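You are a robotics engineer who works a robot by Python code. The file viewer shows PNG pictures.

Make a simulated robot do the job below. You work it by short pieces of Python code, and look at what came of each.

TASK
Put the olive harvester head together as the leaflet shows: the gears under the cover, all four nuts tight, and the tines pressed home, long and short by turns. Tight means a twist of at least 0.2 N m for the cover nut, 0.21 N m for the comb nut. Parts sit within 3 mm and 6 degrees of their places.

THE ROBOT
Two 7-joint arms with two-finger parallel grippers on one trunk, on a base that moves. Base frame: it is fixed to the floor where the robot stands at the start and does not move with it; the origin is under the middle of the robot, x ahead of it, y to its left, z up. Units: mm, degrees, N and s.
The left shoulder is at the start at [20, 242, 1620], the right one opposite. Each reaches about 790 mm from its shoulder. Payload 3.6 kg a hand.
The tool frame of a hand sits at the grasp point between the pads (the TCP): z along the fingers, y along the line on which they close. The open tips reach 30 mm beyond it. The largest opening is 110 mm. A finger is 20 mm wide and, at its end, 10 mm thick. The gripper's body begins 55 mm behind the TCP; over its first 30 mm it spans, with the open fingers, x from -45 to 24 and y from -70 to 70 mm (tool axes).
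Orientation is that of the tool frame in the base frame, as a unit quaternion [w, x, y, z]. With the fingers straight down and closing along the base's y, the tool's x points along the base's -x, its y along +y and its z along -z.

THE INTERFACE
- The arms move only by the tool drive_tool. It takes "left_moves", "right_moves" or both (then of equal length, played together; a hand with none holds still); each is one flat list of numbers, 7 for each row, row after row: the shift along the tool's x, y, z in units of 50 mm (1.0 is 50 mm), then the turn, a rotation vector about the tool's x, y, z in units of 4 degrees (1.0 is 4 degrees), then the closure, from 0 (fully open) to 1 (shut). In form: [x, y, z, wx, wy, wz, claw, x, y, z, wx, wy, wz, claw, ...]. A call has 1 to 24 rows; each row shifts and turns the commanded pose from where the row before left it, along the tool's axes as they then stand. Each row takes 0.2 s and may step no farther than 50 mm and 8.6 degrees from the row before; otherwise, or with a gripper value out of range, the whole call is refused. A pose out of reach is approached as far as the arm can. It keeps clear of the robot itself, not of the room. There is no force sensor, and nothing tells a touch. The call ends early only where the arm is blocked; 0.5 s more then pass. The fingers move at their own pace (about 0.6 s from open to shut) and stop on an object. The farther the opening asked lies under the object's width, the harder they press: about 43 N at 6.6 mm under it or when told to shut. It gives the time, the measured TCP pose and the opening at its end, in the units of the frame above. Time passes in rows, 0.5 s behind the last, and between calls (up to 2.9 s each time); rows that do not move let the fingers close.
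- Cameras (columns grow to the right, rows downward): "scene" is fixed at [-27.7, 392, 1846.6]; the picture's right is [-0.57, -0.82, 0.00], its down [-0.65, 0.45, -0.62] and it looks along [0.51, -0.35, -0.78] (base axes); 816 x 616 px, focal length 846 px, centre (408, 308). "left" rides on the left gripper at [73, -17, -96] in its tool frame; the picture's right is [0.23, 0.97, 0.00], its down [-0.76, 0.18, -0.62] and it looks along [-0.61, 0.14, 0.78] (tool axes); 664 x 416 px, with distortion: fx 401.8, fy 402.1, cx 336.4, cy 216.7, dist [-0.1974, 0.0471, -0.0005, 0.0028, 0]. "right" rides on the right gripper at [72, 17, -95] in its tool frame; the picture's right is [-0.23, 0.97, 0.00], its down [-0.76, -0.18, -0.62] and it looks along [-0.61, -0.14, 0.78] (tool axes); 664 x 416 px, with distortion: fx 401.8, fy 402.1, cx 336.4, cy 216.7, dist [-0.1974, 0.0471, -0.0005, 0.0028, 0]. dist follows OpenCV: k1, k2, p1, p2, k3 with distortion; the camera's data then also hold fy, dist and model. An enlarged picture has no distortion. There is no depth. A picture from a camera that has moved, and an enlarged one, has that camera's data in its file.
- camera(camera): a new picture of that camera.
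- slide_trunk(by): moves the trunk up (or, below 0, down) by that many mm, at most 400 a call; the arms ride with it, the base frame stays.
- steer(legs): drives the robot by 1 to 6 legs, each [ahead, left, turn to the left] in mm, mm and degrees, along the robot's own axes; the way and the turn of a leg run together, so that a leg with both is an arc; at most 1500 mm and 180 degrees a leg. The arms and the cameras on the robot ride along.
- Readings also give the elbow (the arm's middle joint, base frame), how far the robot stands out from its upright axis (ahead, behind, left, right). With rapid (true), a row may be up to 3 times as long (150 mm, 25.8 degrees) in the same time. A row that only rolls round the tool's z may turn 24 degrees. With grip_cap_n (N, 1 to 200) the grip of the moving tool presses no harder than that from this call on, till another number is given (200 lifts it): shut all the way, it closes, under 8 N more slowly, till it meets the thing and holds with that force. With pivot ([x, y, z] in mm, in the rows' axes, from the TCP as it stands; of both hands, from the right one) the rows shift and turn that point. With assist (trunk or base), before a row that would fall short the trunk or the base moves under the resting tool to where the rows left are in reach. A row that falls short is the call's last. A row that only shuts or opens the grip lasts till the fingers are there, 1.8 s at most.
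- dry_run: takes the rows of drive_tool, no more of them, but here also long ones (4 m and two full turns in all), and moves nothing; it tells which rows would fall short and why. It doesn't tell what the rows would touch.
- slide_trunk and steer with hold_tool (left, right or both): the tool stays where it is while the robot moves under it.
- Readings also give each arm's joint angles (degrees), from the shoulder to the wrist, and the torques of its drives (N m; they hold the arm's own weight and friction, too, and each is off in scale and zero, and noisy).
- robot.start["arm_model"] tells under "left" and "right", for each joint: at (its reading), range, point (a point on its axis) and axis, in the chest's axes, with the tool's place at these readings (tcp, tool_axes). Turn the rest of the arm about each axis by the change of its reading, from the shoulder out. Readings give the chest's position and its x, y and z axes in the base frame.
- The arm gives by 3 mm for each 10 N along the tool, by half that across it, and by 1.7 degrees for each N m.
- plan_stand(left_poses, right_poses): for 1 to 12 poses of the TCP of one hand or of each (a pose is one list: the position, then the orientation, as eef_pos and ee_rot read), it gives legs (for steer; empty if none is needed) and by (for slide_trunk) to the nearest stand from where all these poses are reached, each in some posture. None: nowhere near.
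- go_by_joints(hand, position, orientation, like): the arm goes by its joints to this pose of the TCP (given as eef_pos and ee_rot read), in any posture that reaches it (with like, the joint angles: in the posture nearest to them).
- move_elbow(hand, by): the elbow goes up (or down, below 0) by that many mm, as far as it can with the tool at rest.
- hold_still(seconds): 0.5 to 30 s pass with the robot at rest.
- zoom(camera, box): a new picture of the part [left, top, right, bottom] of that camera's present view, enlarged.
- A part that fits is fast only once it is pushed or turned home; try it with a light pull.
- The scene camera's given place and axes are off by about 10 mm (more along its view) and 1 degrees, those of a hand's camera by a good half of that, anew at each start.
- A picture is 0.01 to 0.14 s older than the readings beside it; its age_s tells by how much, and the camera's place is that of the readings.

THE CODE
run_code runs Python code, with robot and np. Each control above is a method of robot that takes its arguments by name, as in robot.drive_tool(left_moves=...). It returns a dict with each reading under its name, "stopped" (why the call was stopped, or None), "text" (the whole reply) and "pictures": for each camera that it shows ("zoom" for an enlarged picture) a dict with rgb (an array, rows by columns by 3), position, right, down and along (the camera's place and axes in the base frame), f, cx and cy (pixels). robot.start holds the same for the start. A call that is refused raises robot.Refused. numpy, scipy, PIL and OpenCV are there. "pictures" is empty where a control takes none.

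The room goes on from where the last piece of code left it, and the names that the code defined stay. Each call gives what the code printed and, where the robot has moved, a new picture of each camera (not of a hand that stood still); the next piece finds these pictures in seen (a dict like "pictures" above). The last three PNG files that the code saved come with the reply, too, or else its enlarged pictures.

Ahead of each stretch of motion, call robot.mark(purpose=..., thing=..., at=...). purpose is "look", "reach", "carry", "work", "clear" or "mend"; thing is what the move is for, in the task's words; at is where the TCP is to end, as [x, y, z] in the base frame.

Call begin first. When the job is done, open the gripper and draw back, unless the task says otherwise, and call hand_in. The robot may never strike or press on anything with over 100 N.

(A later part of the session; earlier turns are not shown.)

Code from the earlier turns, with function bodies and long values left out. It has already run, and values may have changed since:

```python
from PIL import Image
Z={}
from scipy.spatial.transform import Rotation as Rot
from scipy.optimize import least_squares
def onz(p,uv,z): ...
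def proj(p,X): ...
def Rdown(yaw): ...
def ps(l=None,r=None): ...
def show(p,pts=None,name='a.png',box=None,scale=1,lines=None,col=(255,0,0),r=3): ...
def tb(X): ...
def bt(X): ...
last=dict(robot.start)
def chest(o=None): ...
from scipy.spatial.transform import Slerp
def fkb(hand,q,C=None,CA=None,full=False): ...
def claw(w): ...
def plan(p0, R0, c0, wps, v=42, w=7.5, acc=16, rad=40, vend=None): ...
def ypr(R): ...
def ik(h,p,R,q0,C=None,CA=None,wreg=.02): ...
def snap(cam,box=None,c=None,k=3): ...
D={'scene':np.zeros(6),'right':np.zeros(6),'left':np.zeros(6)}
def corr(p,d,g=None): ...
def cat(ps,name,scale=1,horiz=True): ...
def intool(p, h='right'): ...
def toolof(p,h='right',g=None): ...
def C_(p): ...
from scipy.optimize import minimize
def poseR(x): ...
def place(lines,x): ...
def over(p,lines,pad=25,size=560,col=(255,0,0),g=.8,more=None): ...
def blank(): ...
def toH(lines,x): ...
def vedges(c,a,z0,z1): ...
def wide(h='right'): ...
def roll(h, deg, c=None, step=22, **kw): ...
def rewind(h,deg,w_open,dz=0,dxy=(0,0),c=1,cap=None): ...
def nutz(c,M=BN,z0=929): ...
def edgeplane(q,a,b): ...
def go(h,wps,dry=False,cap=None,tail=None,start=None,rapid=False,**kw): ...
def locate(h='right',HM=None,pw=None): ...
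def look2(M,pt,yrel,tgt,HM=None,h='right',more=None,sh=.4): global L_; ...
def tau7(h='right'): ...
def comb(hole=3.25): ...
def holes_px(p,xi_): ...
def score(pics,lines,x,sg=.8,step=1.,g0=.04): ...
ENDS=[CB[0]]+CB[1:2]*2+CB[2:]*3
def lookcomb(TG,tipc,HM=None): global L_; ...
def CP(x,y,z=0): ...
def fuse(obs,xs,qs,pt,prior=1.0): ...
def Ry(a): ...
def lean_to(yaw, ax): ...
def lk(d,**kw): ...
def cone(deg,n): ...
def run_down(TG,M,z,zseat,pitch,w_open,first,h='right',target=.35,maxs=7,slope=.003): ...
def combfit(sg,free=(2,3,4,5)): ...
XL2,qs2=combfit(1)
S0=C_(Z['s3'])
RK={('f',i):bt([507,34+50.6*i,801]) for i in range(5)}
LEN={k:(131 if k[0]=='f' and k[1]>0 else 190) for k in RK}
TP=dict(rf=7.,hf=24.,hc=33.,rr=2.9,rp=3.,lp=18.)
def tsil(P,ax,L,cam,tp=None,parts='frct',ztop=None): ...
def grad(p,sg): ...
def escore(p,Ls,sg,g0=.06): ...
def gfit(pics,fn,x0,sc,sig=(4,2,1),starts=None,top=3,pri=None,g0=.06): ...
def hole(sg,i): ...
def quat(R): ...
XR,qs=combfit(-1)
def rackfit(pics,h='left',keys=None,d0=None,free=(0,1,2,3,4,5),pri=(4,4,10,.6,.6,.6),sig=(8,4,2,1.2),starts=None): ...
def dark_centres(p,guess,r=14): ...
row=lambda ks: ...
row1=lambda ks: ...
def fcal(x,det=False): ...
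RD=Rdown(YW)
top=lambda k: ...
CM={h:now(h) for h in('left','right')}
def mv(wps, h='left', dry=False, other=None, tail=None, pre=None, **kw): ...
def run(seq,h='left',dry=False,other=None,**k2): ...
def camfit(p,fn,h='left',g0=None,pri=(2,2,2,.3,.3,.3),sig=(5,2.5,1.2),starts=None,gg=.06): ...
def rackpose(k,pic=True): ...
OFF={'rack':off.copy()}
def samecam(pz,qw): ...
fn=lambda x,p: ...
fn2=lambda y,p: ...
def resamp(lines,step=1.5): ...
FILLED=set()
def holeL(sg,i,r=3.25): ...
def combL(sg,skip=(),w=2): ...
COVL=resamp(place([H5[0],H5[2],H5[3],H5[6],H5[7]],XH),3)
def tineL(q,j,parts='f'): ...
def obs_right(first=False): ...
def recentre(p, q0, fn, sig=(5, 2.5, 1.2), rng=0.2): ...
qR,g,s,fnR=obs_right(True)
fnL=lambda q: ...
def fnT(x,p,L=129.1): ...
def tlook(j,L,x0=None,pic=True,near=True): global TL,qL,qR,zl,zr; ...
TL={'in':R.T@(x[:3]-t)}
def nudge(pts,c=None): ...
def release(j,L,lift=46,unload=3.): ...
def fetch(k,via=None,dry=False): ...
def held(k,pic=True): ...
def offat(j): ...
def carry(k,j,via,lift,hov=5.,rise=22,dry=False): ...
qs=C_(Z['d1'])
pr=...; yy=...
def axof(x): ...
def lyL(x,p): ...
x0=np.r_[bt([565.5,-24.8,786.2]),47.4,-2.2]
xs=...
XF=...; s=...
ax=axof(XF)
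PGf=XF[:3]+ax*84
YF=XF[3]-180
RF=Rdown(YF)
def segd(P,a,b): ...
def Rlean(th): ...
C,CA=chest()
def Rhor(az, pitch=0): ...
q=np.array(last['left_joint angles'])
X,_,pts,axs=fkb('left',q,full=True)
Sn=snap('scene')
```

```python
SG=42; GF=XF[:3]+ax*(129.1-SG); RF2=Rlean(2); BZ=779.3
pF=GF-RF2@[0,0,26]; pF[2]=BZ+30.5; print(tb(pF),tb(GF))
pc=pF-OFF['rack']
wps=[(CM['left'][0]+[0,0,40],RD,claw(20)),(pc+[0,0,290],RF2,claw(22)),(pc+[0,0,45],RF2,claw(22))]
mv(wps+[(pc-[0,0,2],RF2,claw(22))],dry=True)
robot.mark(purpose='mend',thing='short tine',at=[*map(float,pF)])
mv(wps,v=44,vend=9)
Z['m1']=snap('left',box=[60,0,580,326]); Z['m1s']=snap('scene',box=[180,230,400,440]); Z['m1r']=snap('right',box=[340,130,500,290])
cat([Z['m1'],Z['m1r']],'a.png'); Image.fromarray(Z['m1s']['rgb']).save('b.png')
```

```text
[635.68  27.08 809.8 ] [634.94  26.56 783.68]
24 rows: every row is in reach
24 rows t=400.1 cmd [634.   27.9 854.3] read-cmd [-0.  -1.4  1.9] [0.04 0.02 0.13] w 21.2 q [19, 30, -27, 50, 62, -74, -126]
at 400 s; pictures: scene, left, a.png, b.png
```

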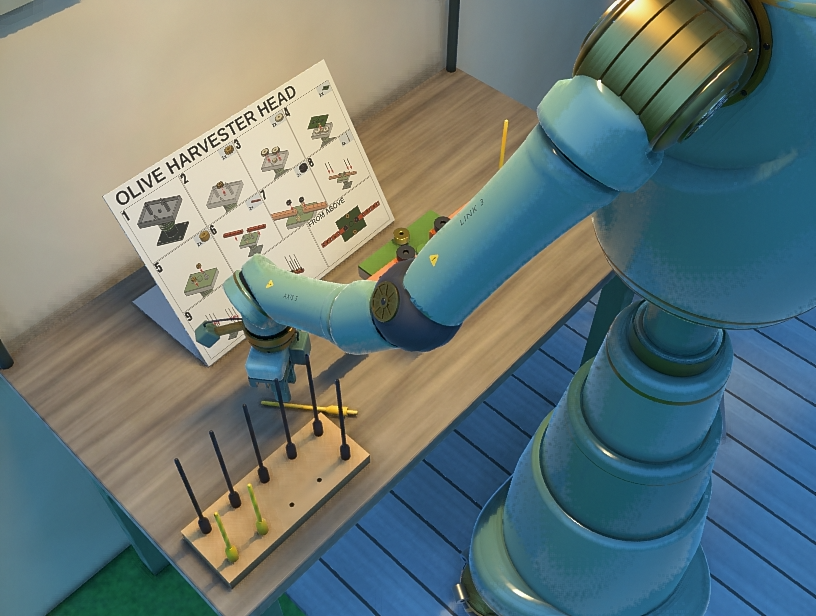

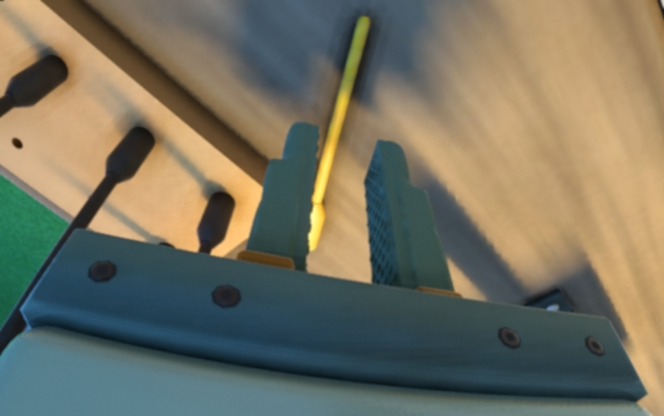

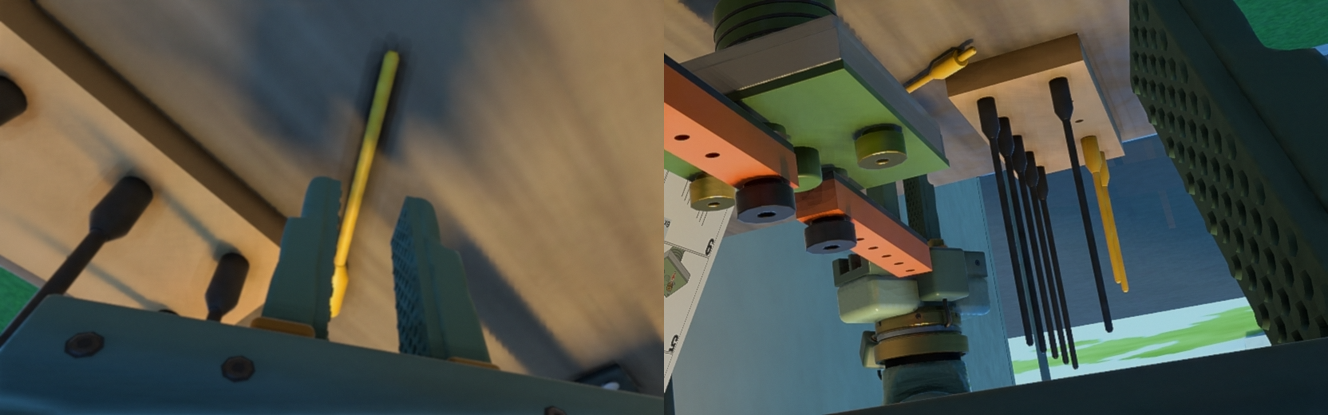

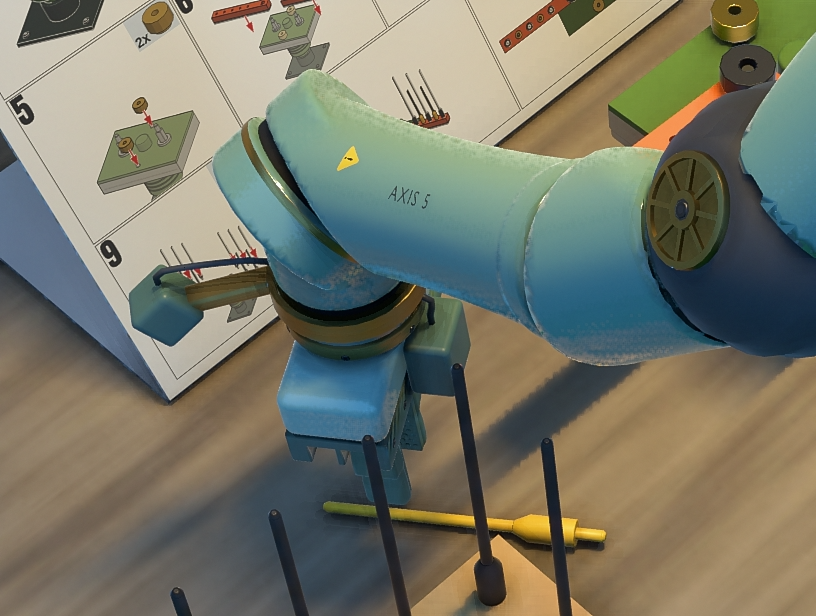

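```python
pl=snap('left',box=[0,0,480,300])
fn=lambda q:sum([tsil(RK[a],[0,0,1],LEN[a],q['position'],parts='fr',ztop=110) for a in [('b',0),('b',1),('b',2)]],[])+tsil(XF[:3],ax,129.1,q['position'],parts='rt')*3
g,s=camfit(pl,fn,starts=[np.r_[a,b,0,0,0,0.] for a,b in((0,0),(2,2),(2,-2),(-2,2),(-2,-2))]); t,R=toolof(pl,'left',g); qL=corr(pl,D['left'],g)
print(g,s,'tool',tb(t),ypr(R),'act-cmd',tb(t-CM['left'][0]),'grip pt in tool',R.T@(GF-t),'axis in tool',R.T@ax)
over(qL,fn(qL),size=800).save('a.png')
q=np.array(last['left_joint angles']); C,CA=chest(); print(tb(C))
X,_,pts,axs=fkb('left',q,full=True); print('now',[(a,round(segd(top(a),pts[4],pts[5]))) for a in [('b',0),('f',0),('b',1)]],tb(pts[3]))
for q3 in (-20,-27,-45):
    def f(y):
        X2,R2=fkb('left',y); return np.r_[X2-(X-[0,0,46]),np.degrees(Rot.from_matrix(R2@_.T).as_rotvec())*3,(y[2]-q3)*.1]
    y=least_squares(f,q).x; p2=fkb('left',y,full=True)[2]; print(y.round(),[(a,round(segd(top(a),p2[4],p2[5]))) for a in [('b',0),('f',0),('b',1)]],tb(p2[3]))
```

```text
[ 2.36  0.51 -0.75 -0.06 -0.14 -0.25] 0.4735722665426619 tool [636.54  26.2  855.51] [-133.15   -1.54   -1.09] act-cmd [ 2.56 -1.68  1.21] grip pt in tool [ 1.25 -1.24 71.83] axis in tool [ 1. -0.  0.]
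[ 268.15 -379.04 1459.9 ]
now [(('b', 0), 85), (('f', 0), 111), (('b', 1), 101)] [ 398.99    5.73 1202.36]
[  33.   18.  -20.   11.   52.  -54. -151.] [(('b', 0), 64), (('f', 0), 105), (('b', 1), 89)] [ 470.86  -50.6  1218.81]
[  33.   19.  -27.   11.   59.  -54. -150.] [(('b', 0), 64), (('f', 0), 105), (('b', 1), 89)] [ 470.86  -50.6  1218.81]
[  34.   20.  -45.   11.   75.  -52. -149.] [(('b', 0), 65), (('f', 0), 107), (('b', 1), 89)] [ 470.87  -50.62 1218.81]
at 400 s; pictures: a.png
```

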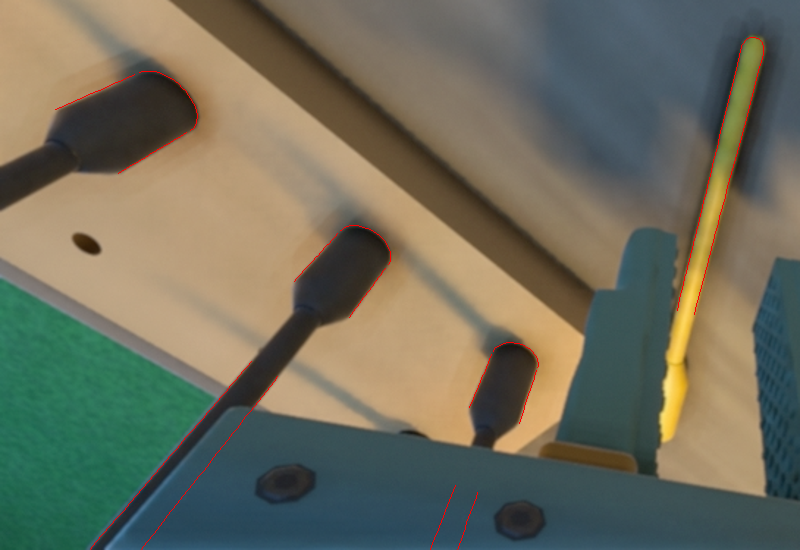

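```python
dv=GF-R@[0,0,26.0]-t; p0=CM['left'][0]
seq=[(p0+dv*[min(1,2*f),min(1,2*f),f],RF2,claw(20)) for f in (.15,.4,.62,.8,.93,1)]
run(seq)
pl=snap('left',box=[0,0,480,300])
fn2=lambda q:sum([tsil(RK[a],[0,0,1],LEN[a],q['position'],parts='fr',ztop=70) for a in [('b',1),('b',2)]],[])+tsil(XF[:3]+ax*50,ax,79.1,q['position'],dict(TP,hc=30),parts='rt')*3
g,s=camfit(pl,fn2,starts=[np.r_[a,b,0,0,0,0.] for a,b in((0,0),(2,2),(2,-2),(-2,2),(-2,-2))]); t,R=toolof(pl,'left',g); qL=corr(pl,D['left'],g)
print(g,s,'tool',tb(t),ypr(R),'act-cmd',tb(t-CM['left'][0]),'grip pt in tool',R.T@(GF-t),tb(chest()[0]))
Z['m2s']=snap('scene',c=proj(S0,GF+[0,0,30]),k=6)
cat([over(qL,fn2(qL),size=600),Z['m2s']],'a.png')
```

```text
6 rows t=401.5 cmd [633.1  28.7 808.5] read-cmd [-0.1 -0.2  2.1] [0.02 0.11 0.09] w 20.1 q [31, 20, -28, 15, 60, -56, -148]
[ 1.7  -0.84 -0.84 -0.01 -0.07 -0.23] 0.4253009403199292 tool [634.67  27.43 810.38] [-133.18   -1.46   -1.02] act-cmd [ 1.6  -1.31  1.92] grip pt in tool [ 0.55  0.86 26.7 ] [ 267.93 -379.6  1460.  ]
at 402 s; pictures: scene, left, a.png
```

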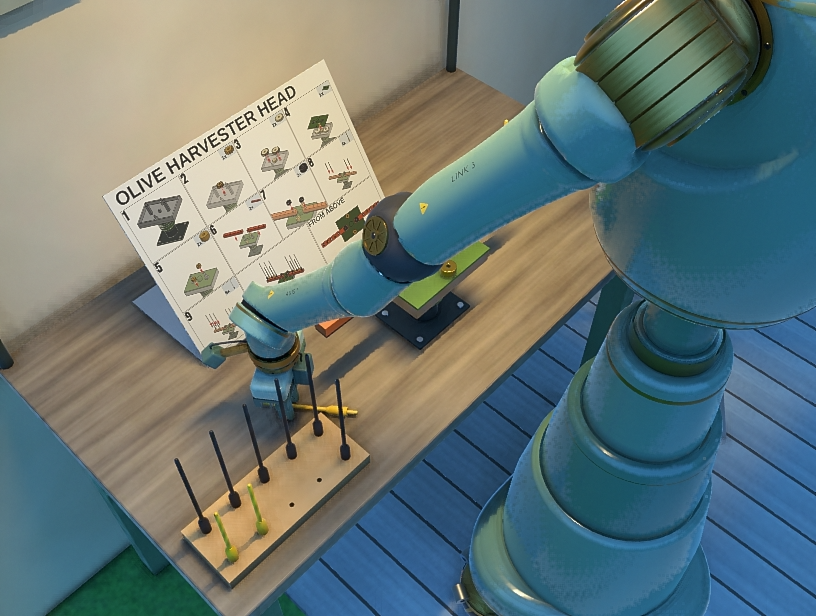

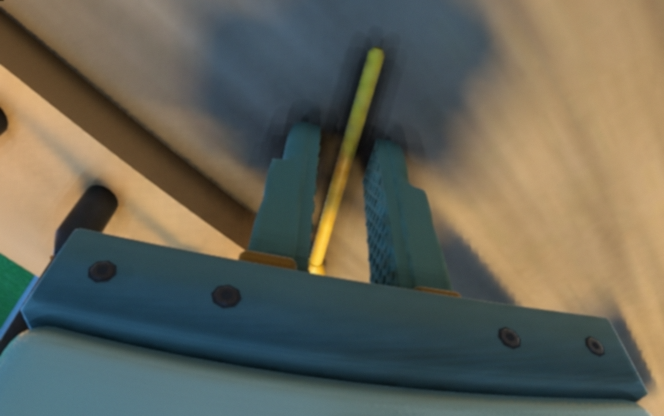

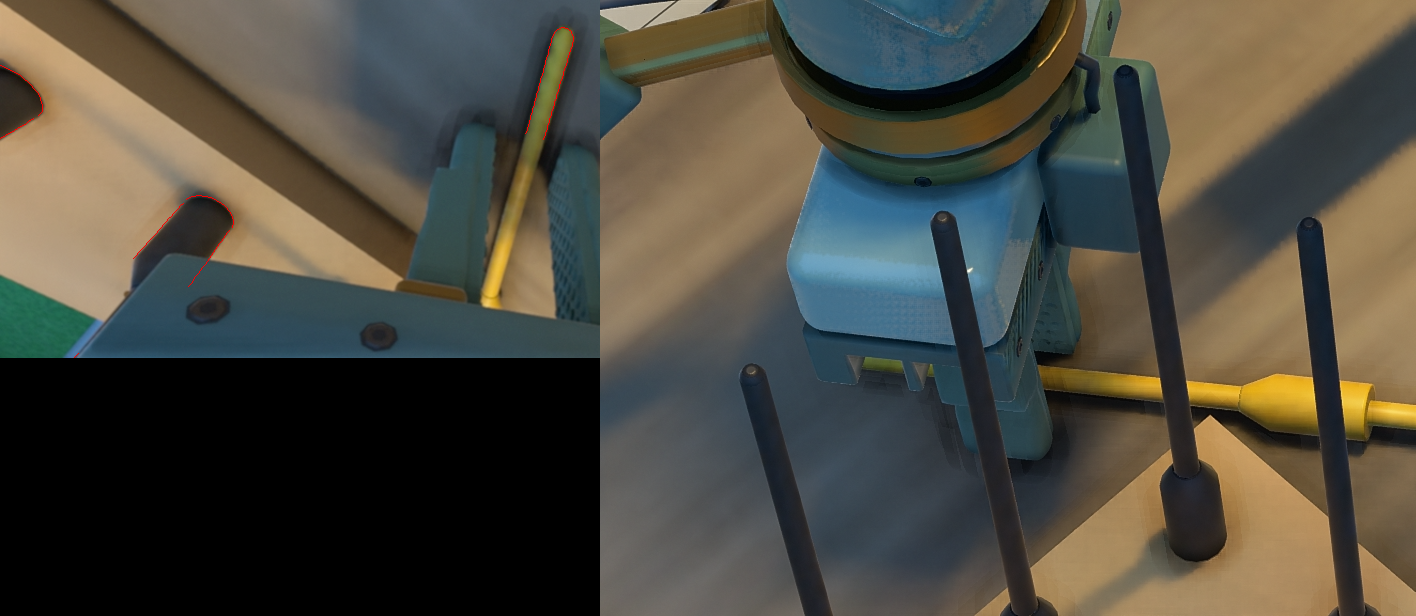

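```python
p0=CM['left'][0]+R@[0,.5,0]-[0,0,1.0]
run([(p0,RF2,claw(20)),(p0,RF2,1)])
if last['left_grip_width']>3:
    mv([(p0+[0,0,42],RF2,1)],v=14,acc=5)
pz=snap('left',box=[260,20,440,290]); q=corr(intool(pz,'left'),D['left'])
def hL(x,p):  # x: ferrule x in tool, z at the fingers, pitch, y
    a=np.array([np.cos(np.radians(x[2])),0,np.sin(np.radians(x[2]))]); P_=np.array([0,x[3],x[1]])+a*x[0]/a[0]; return P_,a
fnh=lambda x,p:tsil(*hL(x,p),129.1,p['position'],parts='rt')
xh,s=gfit([q],fnh,[-87,26,0,0],[1,1,1,.3],pri=np.array([5,3,3,.3]),starts=[np.array([-87+a,26+b,c,0.]) for a in(-3,0,3) for b in(-2,-1,0,1,2) for c in(-2,0,2)]); print(xh,s)
Z['m3s']=snap('scene',c=proj(S0,GF+[0,0,50]-ax*30),k=6)
cat([over(q,fnh(xh,q),size=600,pad=40),Z['m3s']],'a.png')
```

```text
2 rows t=402.2 cmd [633.4  28.3 807.5] read-cmd [-0.3 -0.1  3.1] [-0.01  0.12  0.12] w 4.3 q [32, 20, -28, 15, 60, -55, -148]
6 rows t=403.7 cmd [633.4  28.3 849.5] read-cmd [-0.3 -0.5  0.6] [ 0.02 -0.    0.09] w 4.3 q [19, 29, -27, 48, 61, -73, -128]
[-86.4   28.86  -0.55   0.04] 0.35848567536576514
at 404 s; pictures: scene, left, a.png
```

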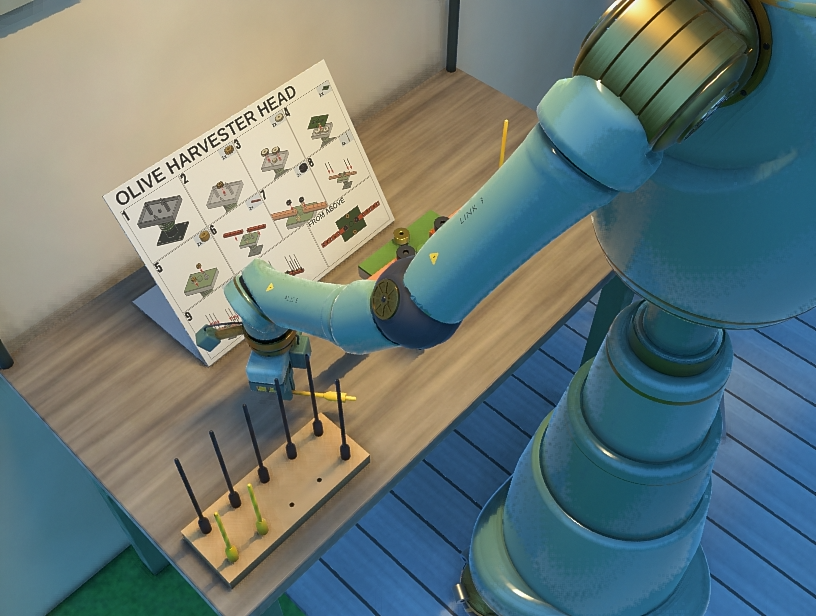

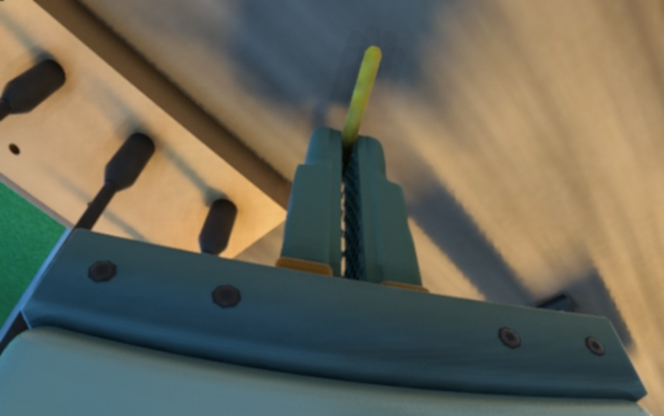

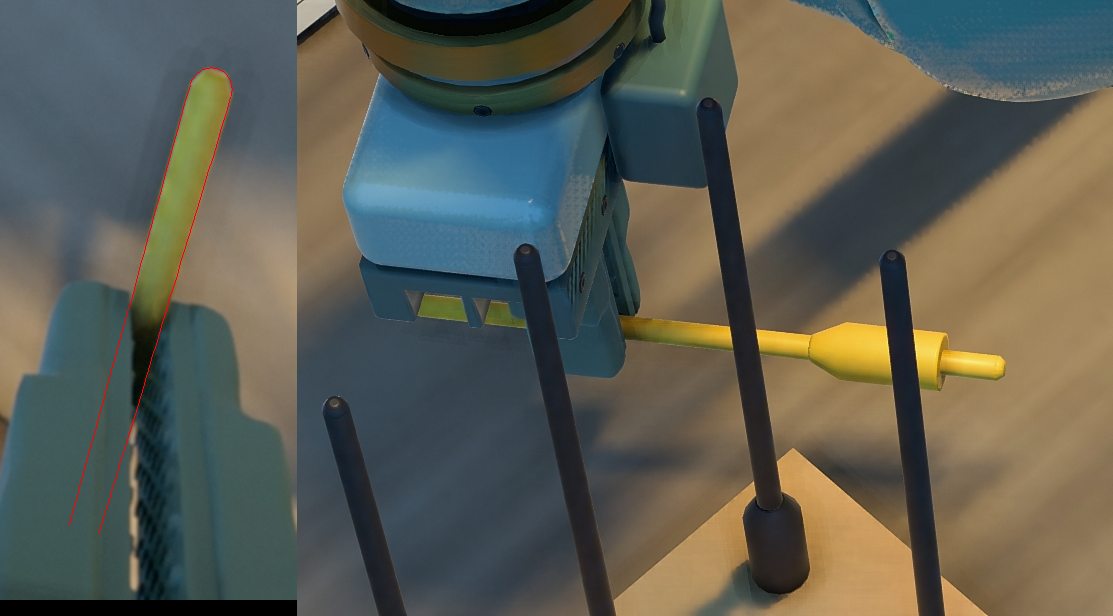

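```python
pl=snap('left',box=[0,0,480,300])
fn3=lambda q:sum([tsil(RK[a],[0,0,1],LEN[a],q['position'],parts='fr',ztop=110) for a in [('b',0),('b',1),('b',2)]],[])
g,s=camfit(pl,fn3,g0=[2,0,-.7,-.03,-.1,-.24],pri=(1.2,1.2,1.2,.1,.1,.1)); t,R=toolof(pl,'left',g); print(g,s,tb(t),'act-cmd',tb(t-CM['left'][0]))
qs=C_(Z['m3s']); pr=samecam(snap('right',box=[385,130,465,190]),qR)
pr,yy,s=recentre(pr,qR,lambda q:sum([tsil(RK[a],[0,0,1],LEN[a],q['position'],parts='f') for a in [('f',0),('b',0),('f',3)]],[]),rng=.3)
x0=XF+[0,0,40,0,0]
XG,s=gfit([qs,pr],lyL,x0,[1,1,1,.5,.5],pri=np.array([5,5,4,2,2]),starts=[x0+[a,b,c,0,0] for a in(-2,0,2) for b in(-2,0,2) for c in range(-3,4)]); a2=axof(XG)
print(tb(XG[:3]),XG[3:],s,'in tool',R.T@(XG[:3]-t),R.T@a2,'at fingers',R.T@(XG[:3]+a2*87-t))
cat([over(qs,lyL(XG,qs),size=700),over(pr,lyL(XG,pr),size=450,g=.6)],'a.png')
IN=np.array([-86.6,0,26.3]); RH=Rhor(35,0)
pH=hole(1,4)+[0,0,14.5+8]-RH@IN; print(tb(pH),np.degrees(Rot.from_matrix(RF2.T@RH).as_rotvec()))
p0=CM['left'][0]
Rm=Slerp([0,1],Rot.from_matrix([RF2,RH]))
W1=[(p0+[0,0,215],RF2,1),(pH+bt([0,10,75]),RH,1),(pH,RH,1)]
mv(W1,dry=True,v=40,w=7)
seq=plan(p0,RF2,1,W1,v=40,w=7)
for p_,R_,c in seq[::2]: print(tb(p_).round(),'peg',tb(p_+R_@(IN-[14.5,0,0])).round(),'wrist',tb(p_-190*R_[:,2]).round())
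```

```text
[ 2.94 -0.15 -0.21 -0.   -0.11 -0.22] 0.3464452180244842 [635.45  27.63 850.28] act-cmd [ 2.09 -0.69  0.82]
[562.94 -22.5  826.25] [46.85 -2.13] 0.36798322219266266 in tool [-87.33  -0.24  26.85] [ 1. -0.  0.] at fingers [-0.33 -0.28 27.28]
[ 595.28  -88.16 1047.47] [-0.02 92.    0.02]
23 rows: every row is in reach
[633.  28. 860.] peg [550. -30. 838.] wrist [ 639.   32. 1050.]
[633.  28. 926.] peg [550. -30. 903.] wrist [ 639.   32. 1116.]
[ 633.   28. 1005.] peg [550. -30. 982.] wrist [ 639.   32. 1194.]
[ 632.   24. 1064.] peg [ 549.  -34. 1035.] wrist [ 628.   22. 1254.]
[ 626.    9. 1075.] peg [ 552.  -43. 1024.] wrist [ 586.  -19. 1259.]
[ 621.   -7. 1084.] peg [ 558.  -51. 1012.] wrist [ 546.  -59. 1251.]
[ 615.  -23. 1092.] peg [ 568.  -56. 1005.] wrist [ 510.  -96. 1233.]
[ 609.  -39. 1101.] peg [ 581.  -59. 1003.] wrist [ 480. -129. 1207.]
[ 604.  -55. 1110.] peg [ 595.  -61. 1006.] wrist [ 458. -157. 1175.]
[ 598.  -71. 1118.] peg [ 610.  -62. 1015.] wrist [ 443. -179. 1140.]
[ 595.  -84. 1082.] peg [617. -69. 981.] wrist [ 440. -193. 1082.]
[ 595.  -88. 1047.] peg [617. -73. 946.] wrist [ 440. -197. 1047.]
at 404 s; pictures: scene, a.png
```

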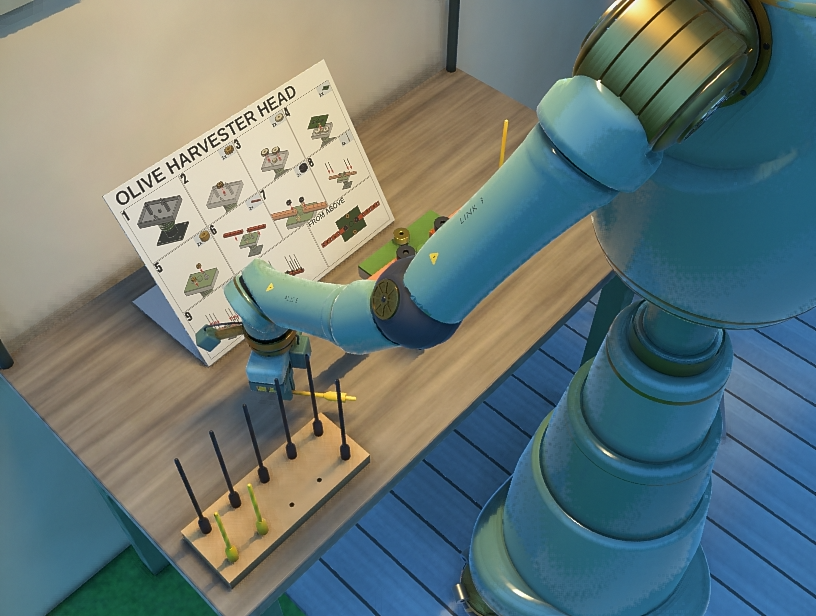

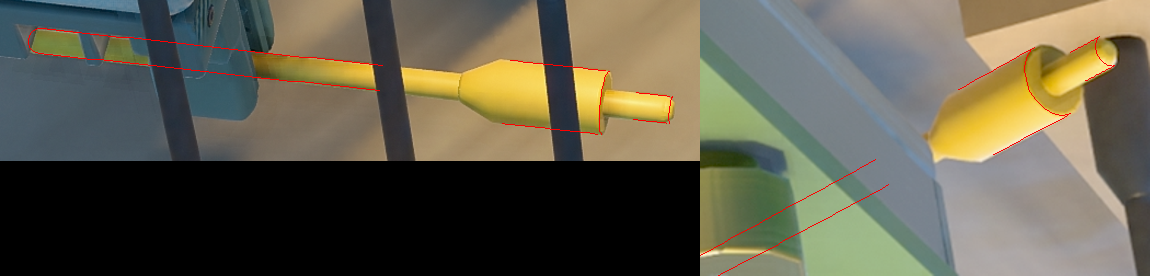

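```python
IN=np.array([-87.2,0,26.8]); j=(1,4); HG=hole(*j)
pH=HG+[0,0,14.5+10]-RH@IN-bt([2,-.5,1])
robot.mark(purpose='mend',thing='short tine',at=[*map(float,HG-RH@IN)])
W1=[(p0+[0,0,215],RF2,1),(pH+bt([0,10,70]),RH,1),(pH,RH,1)]
mv(W1,v=40,w=7,vend=9)
print(tb(last['left_elbow']))
Z['k1s']=snap('scene',c=proj(S0,HG+[0,0,30]),k=6); Z['k1r']=snap('right',box=[350,225,430,285])
cat([Z['k1s'],Z['k1r']],'a.png')
```

```text
24 rows t=408.8 cmd [ 592.9  -87.9 1049.1] read-cmd [-0.4 -2.8  1.3] [ 0.34 -0.34  0.34] w 4.3 q [-7, 30, -51, 97, -45, -105, -36]
[ 270.98   -1.17 1178.2 ]
at 409 s; pictures: scene, left, a.png
```

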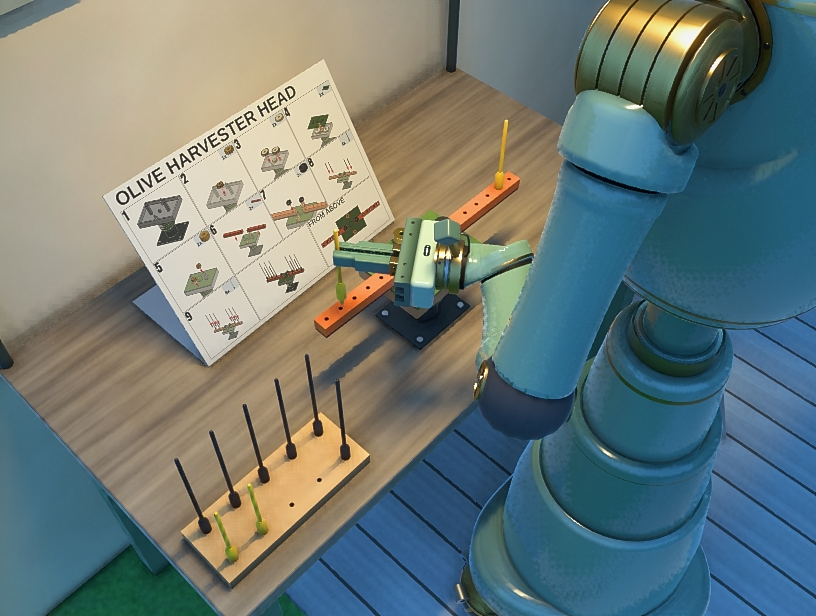

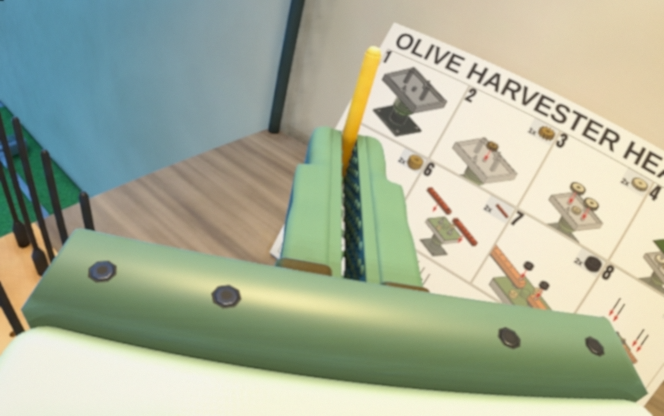

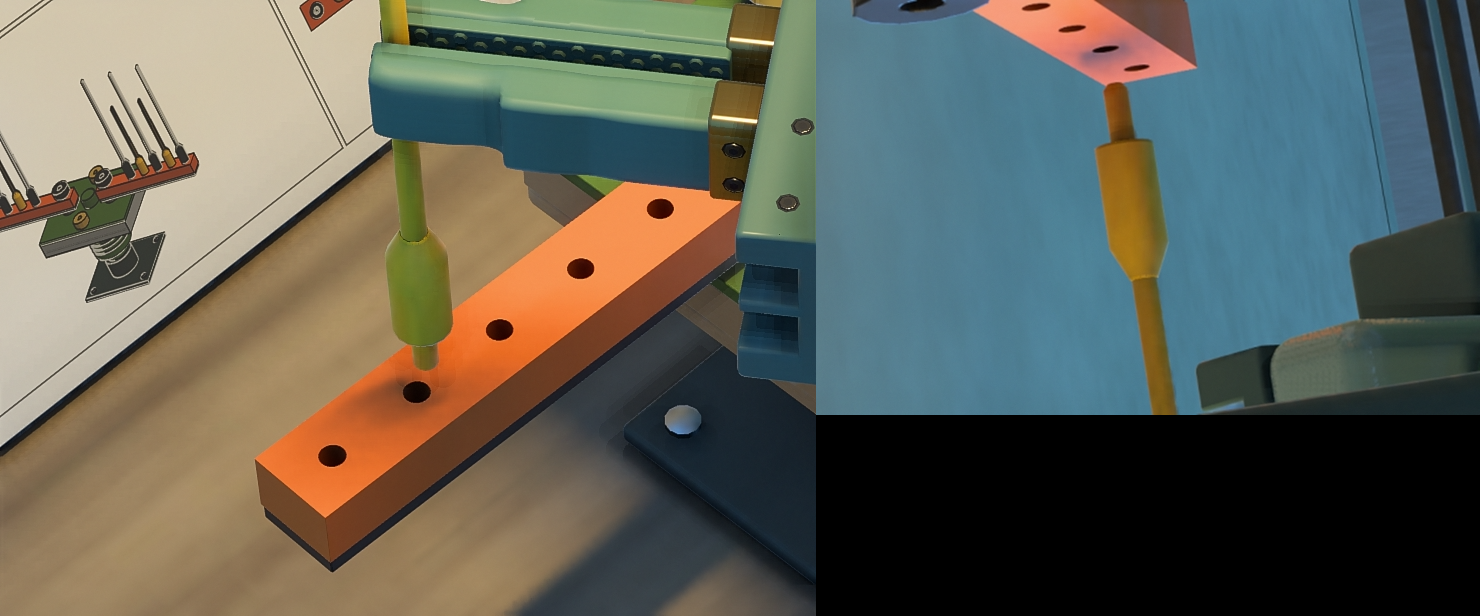

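```python
def refit_right():
    global qR
    p2=samecam(snap('right',box=[215,115,410,260]),qR); y=np.zeros(6); Ls=combL(-1)+combL(1)+COVL+sum([tineL(p2,jj) for jj in FILLED],[])
    for sg in (4,2,1.2):
        grad(p2,sg); f=lambda g:-escore(corr(p2,np.zeros(6),g),Ls,sg)+.001*((g/[1.5,1.5,1.5,.2,.2,.2])**2).sum()
        r=minimize(f,y,method='Nelder-Mead',options=dict(initial_simplex=np.vstack([y,y+np.diag([1,1,1,.15,.15,.15])*.25*sg]),xatol=.01,fatol=2e-5,maxfev=900)); y=r.x
    qR=corr(p2,np.zeros(6),y); return y,-r.fun
RAW=dict(f=401.8,fy=402.1,cx=336.4,cy=216.7,dist=[-0.1974,0.0471,-0.0005,0.0028,0])
def slook(j,L,xg,ztop=72):
    HG=hole(*j); y,s0=refit_right()
    zr=samecam(snap('right',c=proj(dict(qR,**RAW),HG+[0,0,25]),k=6),qR); zs=C_(snap('scene',c=proj(S0,HG+[0,0,20]),k=6))
    hl=lambda q:resamp(place([ENDS[0]],XL2 if j[0]>0 else XR),3)+[holeL(j[0],i) for i in range(1,6) if (j[0],i) not in FILLED and ((j[0],i)!=j or xg[2]-HG[2]>20)]*3
    zr,yr,s1=recentre(zr,zr,hl,sig=(2,1.2),rng=.04); zs,ys,s2=recentre(zs,zs,hl,sig=(2,1.2),rng=.03)
    up=xg[2]-HG[2]>14
    fT=lambda x,p:tsil(x[:3],[np.radians(x[3]),np.radians(x[4]),1],L,p['position'],dict(TP,hf=22),parts=('frc' if p['cam']=='scene' else 'fr')+('p' if up else ''),ztop=ztop)
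    x0=np.r_[xg,0,0]
    x,s=gfit([zs,zr],fT,x0,[1,1,1.5,.5,.5],pri=np.array([6,6,6,2,2]),starts=[x0+[a,b,c,0,0] for a in range(-4,5) for b in range(-4,5) for c in(-2,0,2)]); tip=x[:3]-TP['lp']*np.array([np.radians(x[3]),np.radians(x[4]),1])
    print('Rcam',round(s0,2),yr.round(1),ys.round(1),'tilt',tb([x[3],x[4],0])[:2],round(s,2),'TIP-HOLE',tb(tip-HG),'gap',round(x[2]-HG[2],2))
    cat([over(q,fT(x,q)+[holeL(*j)],size=560,more=combL(j[0]),pad=50,g=.8) for q in(zs,zr)],'a.png'); TL['x']=x; return tip-HG
d=slook(j,129.1,HG+bt([-2,-2,24.5]))
```

```text
Rcam 0.59 [0.6 0.4] [0.2 0.4] tilt [-0.39  0.52] 0.43 TIP-HOLE [-1.42 -2.59  9.87] gap 24.37
at 409 s; pictures: a.png
```

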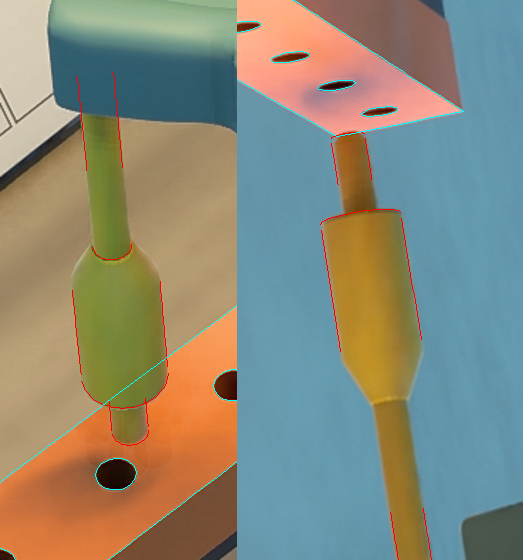

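```python
e=-d*[.95,.95,0]
nudge([e*.6+[0,0,-2.5],e+[0,0,-5.5],e+[0,0,-7.5]])
d=slook(j,129.1,HG+[0,0,14.5+2.4])
```

```text
3 rows t=409.7 cmd [ 594.2  -85.5 1041.6] read-cmd [ 0.  -1.5  1.6] [ 0.45 -0.44  0.44] w 4.3 q [-6, 29, -51, 95, -46, -104, -35]
Rcam 0.59 [0.9 0.4] [0.3 0.4] tilt [-0.28  0.28] 0.48 TIP-HOLE [0.44 0.08 2.59] gap 17.09
at 410 s; pictures: scene, left, a.png
```

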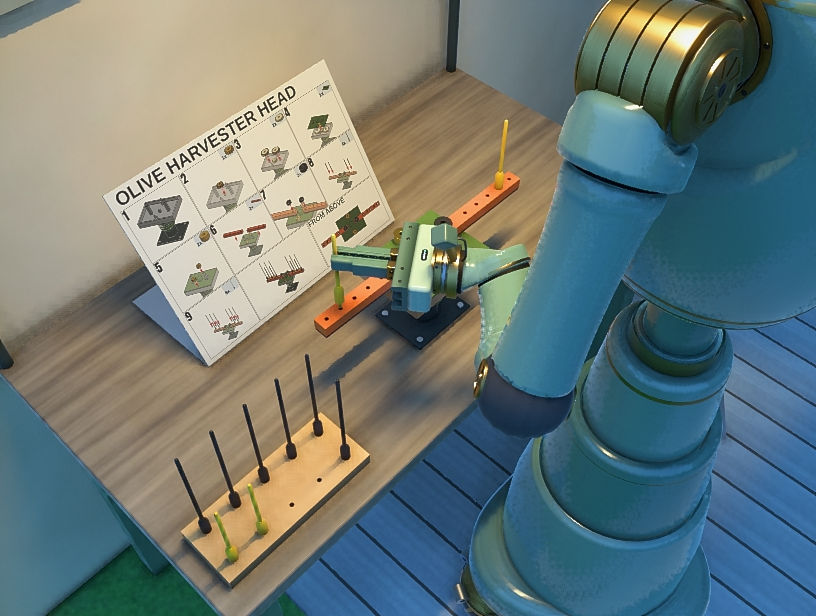

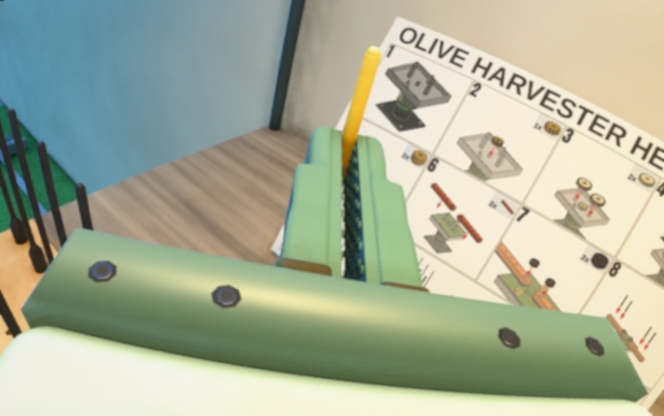

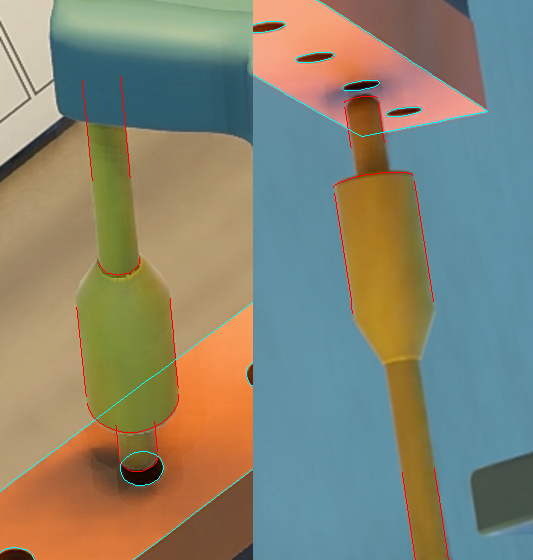

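```python
e=-d*[.7,.7,0]
nudge([e+[0,0,-1.5],e+[0,0,-3.5],e+[0,0,-5.5],e+[0,0,-7.5]]); print(last['left_joint torques'])
d=slook(j,129.1,HG+[0,0,9.8])
```

```text
4 rows t=410.8 cmd [ 593.9  -85.5 1034.1] read-cmd [ 0.2 -1.3  3.1] [ 0.4 -0.4  0.4] w 4.3 q [-6, 29, -51, 94, -46, -104, -34]
[2.67, 1.06, 2.0, 3.61, -0.41, -0.49, -0.09]
Rcam 0.59 [1.  0.7] [0.3 0.8] tilt [-0.28  0.23] 0.5 TIP-HOLE [ 0.04  0.02 -4.24] gap 10.26
at 411 s; pictures: scene, left, a.png
```

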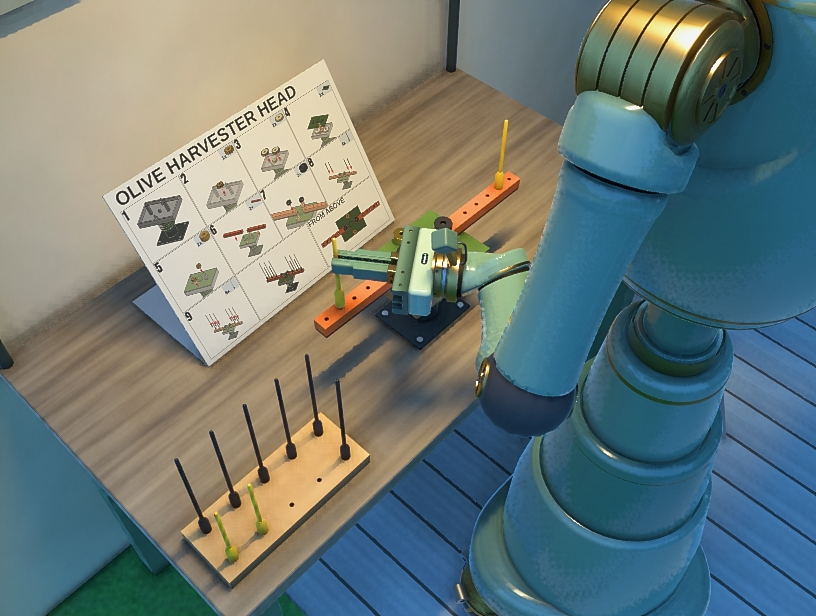

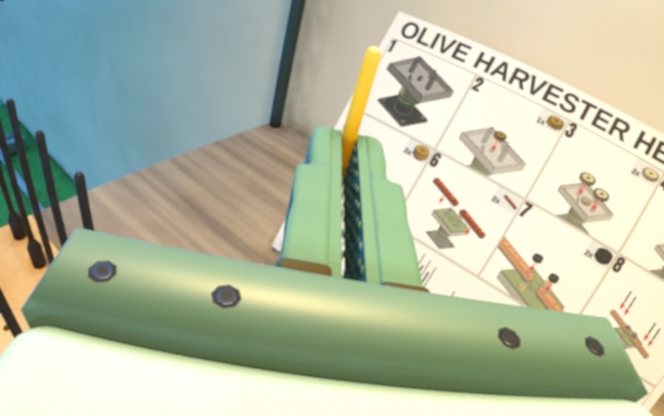

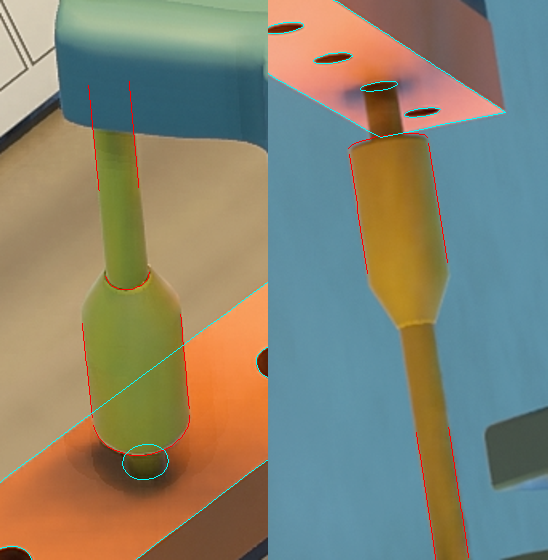

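```python
nudge([[0,0,-3.5],[0,0,-7],[0,0,-10],[0,0,-11.8],[0,0,-12.8]]); print(last['left_joint torques'])
d=slook(j,129.1,HG+[0,0,.3])
```

```text
5 rows t=412.1 cmd [ 593.9  -85.5 1021.3] read-cmd [ 0.1 -2.7  4.6] [ 0.45 -0.45  0.45] w 4.3 q [-6, 28, -51, 90, -47, -103, -32]
[0.23, 2.07, 1.61, 2.41, 1.03, 0.52, -0.11]
Rcam 0.57 [0.7 0.6] [-0.6  1.3] tilt [-0.54 -0.1 ] 0.51 TIP-HOLE [  0.24  -0.12 -14.63] gap -0.13
at 412 s; pictures: scene, left, a.png
```

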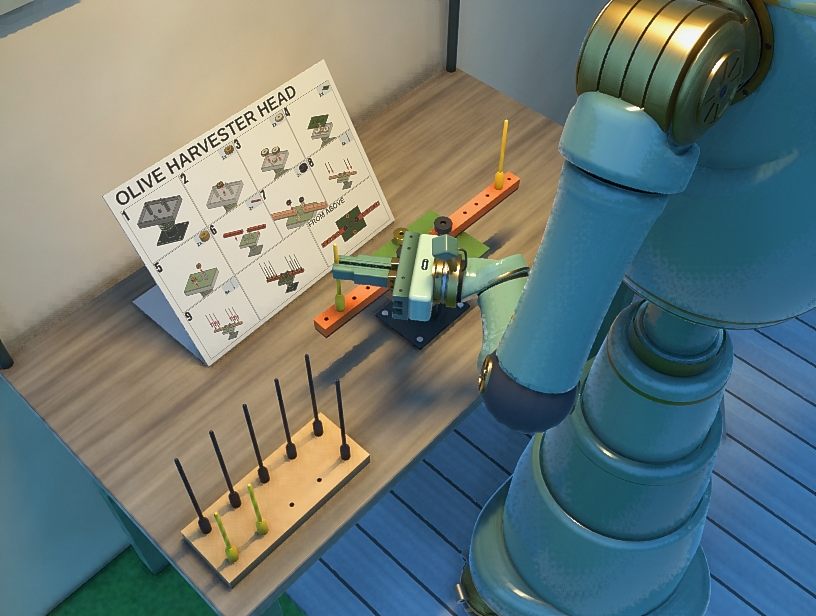

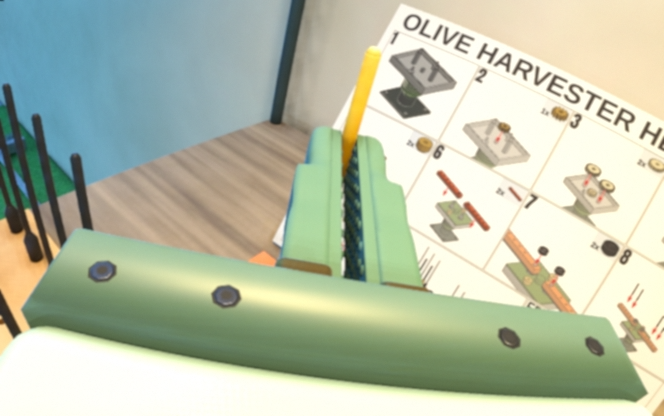

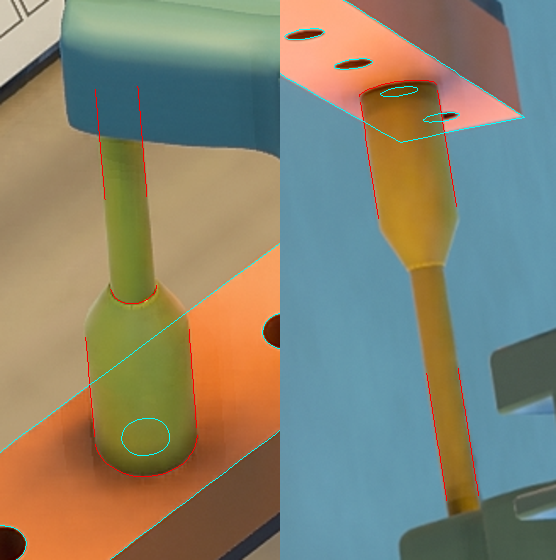

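```python
nudge([[0,0,2.5],[0,0,4.2],[0,0,5.2]]); print(last['left_joint torques'])
d=slook(j,129.1,HG+[0,0,.3])
```

```text
3 rows t=412.9 cmd [ 593.9  -85.5 1026.5] read-cmd [ 0.  -2.2 -0.2] [ 0.34 -0.34  0.34] w 4.3 q [-6, 28, -51, 91, -47, -103, -33]
[3.24, 1.78, 3.63, 4.01, -1.66, -1.39, -0.15]
Rcam 0.58 [0.6 0.8] [-0.5 -0.1] tilt [-0.33  0.25] 0.51 TIP-HOLE [  0.18  -0.03 -14.6 ] gap -0.1
at 413 s; pictures: scene, left, a.png
```

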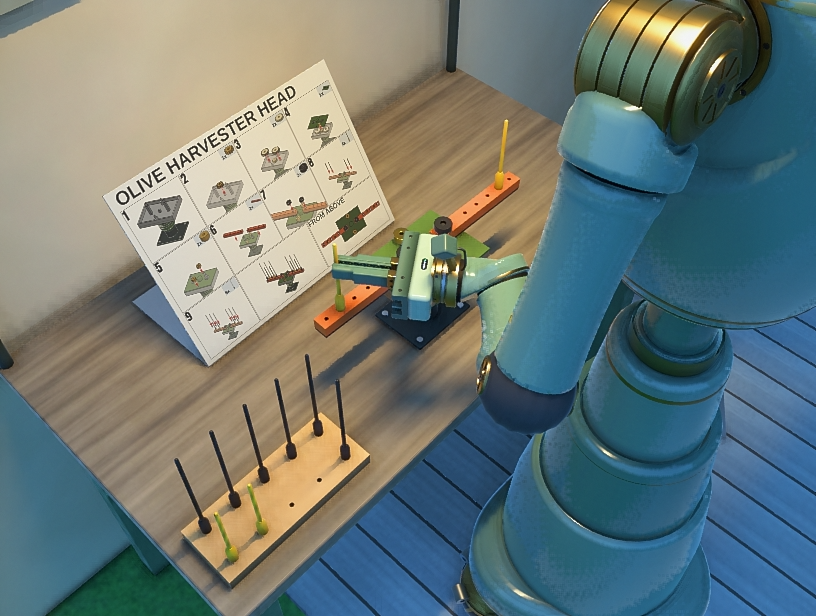

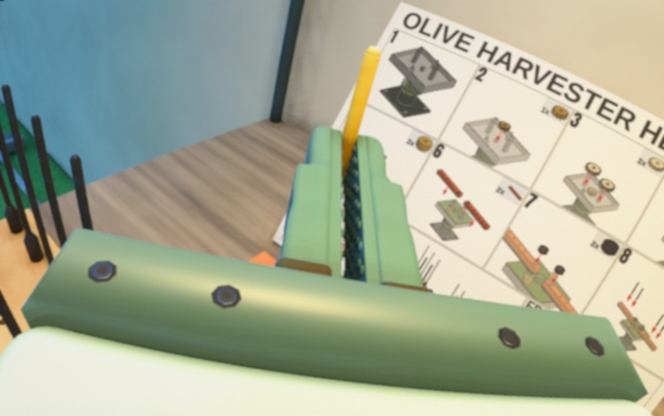

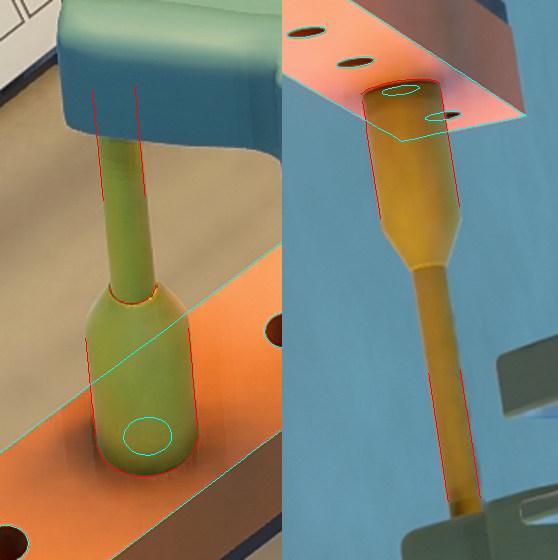

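```python
p0,R0=CM['left']; c=claw(24); b=p0-[0,0,2]
robot.mark(purpose='clear',thing='short tine',at=[*map(float,b-45*R0[:,2]+[0,0,25])])
run([(b,R0,c),(b-4*R0[:,2],R0,c),(b-16*R0[:,2]+[0,0,4],R0,c),(b-32*R0[:,2]+[0,0,13],R0,c),(b-45*R0[:,2]+[0,0,25],R0,c)]); FILLED.add(j); TL.pop('in',None)
ZT=-8.; k=('f',3); pg=top(k)+[0,0,ZT]-OFF['rack']; p0,R0=CM['left']
sl=Slerp([0,1],Rot.from_matrix([R0,RD])); print(np.degrees(Rot.from_matrix(R0.T@RD).magnitude()))
W2=[(bt([530,-60,1115]),sl(.25).as_matrix(),c),(pg+[0,0,160],RD,c),(pg,RD,c)]
mv(W2,dry=True,v=48,w=8.4,acc=18,vend=10)
for p_,R_,c_ in plan(p0,R0,c,W2,v=48,w=8.4,acc=18,vend=10)[::2]:
    low=min((p_+R_@np.array(v_,float))[2] for v_ in [(x,y,z) for x,y,z in [(10,25,30),(10,-25,30),(-10,25,30),(-10,-25,30),(23,56,-55),(23,-56,-55),(-23,56,-55),(-23,-56,-55),(-45,14,-76),(-45,-14,-76),(95,0,-80),(95,-35,-80)]])
    print(tb(p_).round(),'wrist',tb(p_-190*R_[:,2]).round(),'lowest',round(low))
blank()
```

```text
5 rows t=414.3 cmd [ 557.1 -111.4 1049.5] read-cmd [ 0.1 -2.5  1.8] [ 0.31 -0.31  0.31] w 24.3 q [-12, 27, -52, 99, -48, -108, -36]
127.76871574282208
22 rows: every row is in reach
[ 555. -108. 1054.] wrist [ 402. -220. 1058.] lowest 1010
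[ 544.  -86. 1082.] wrist [ 409. -217. 1110.] lowest 1047
[ 531.  -57. 1111.] wrist [ 421. -199. 1173.] lowest 1085
[ 525.  -16. 1109.] wrist [ 443. -157. 1205.] lowest 1077
[ 521.   27. 1103.] wrist [ 465. -101. 1231.] lowest 1067
[ 517.   70. 1097.] wrist [ 484.  -34. 1253.] lowest 1059
[ 513.  112. 1091.] wrist [ 497.   43. 1267.] lowest 1054
[ 508.  155. 1086.] wrist [ 505.  126. 1273.] lowest 1052
[ 505.  184. 1051.] wrist [ 505.  184. 1241.] lowest 1021
[505. 184. 969.] wrist [ 505.  184. 1159.] lowest 939
[505. 184. 928.] wrist [ 505.  184. 1118.] lowest 898
at 414 s; pictures: scene, left, a.png
```

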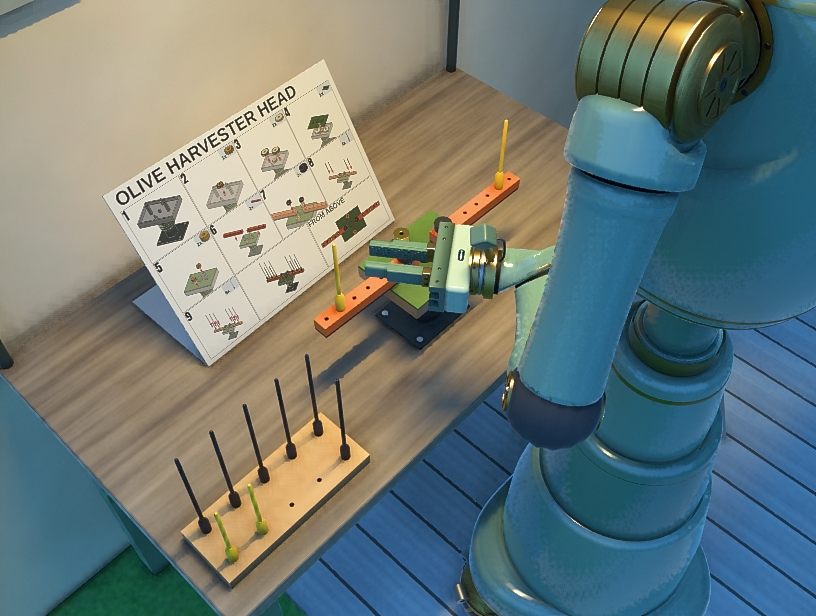

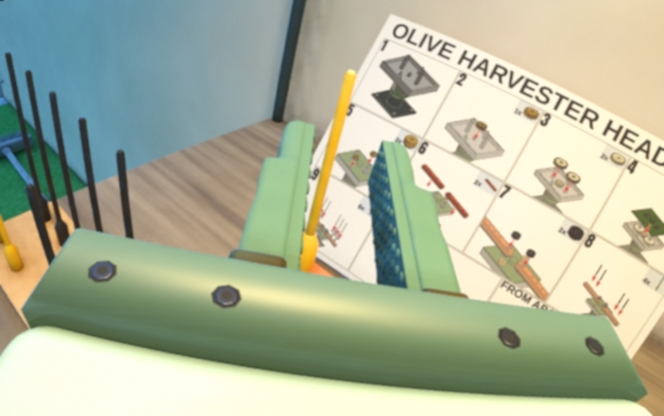

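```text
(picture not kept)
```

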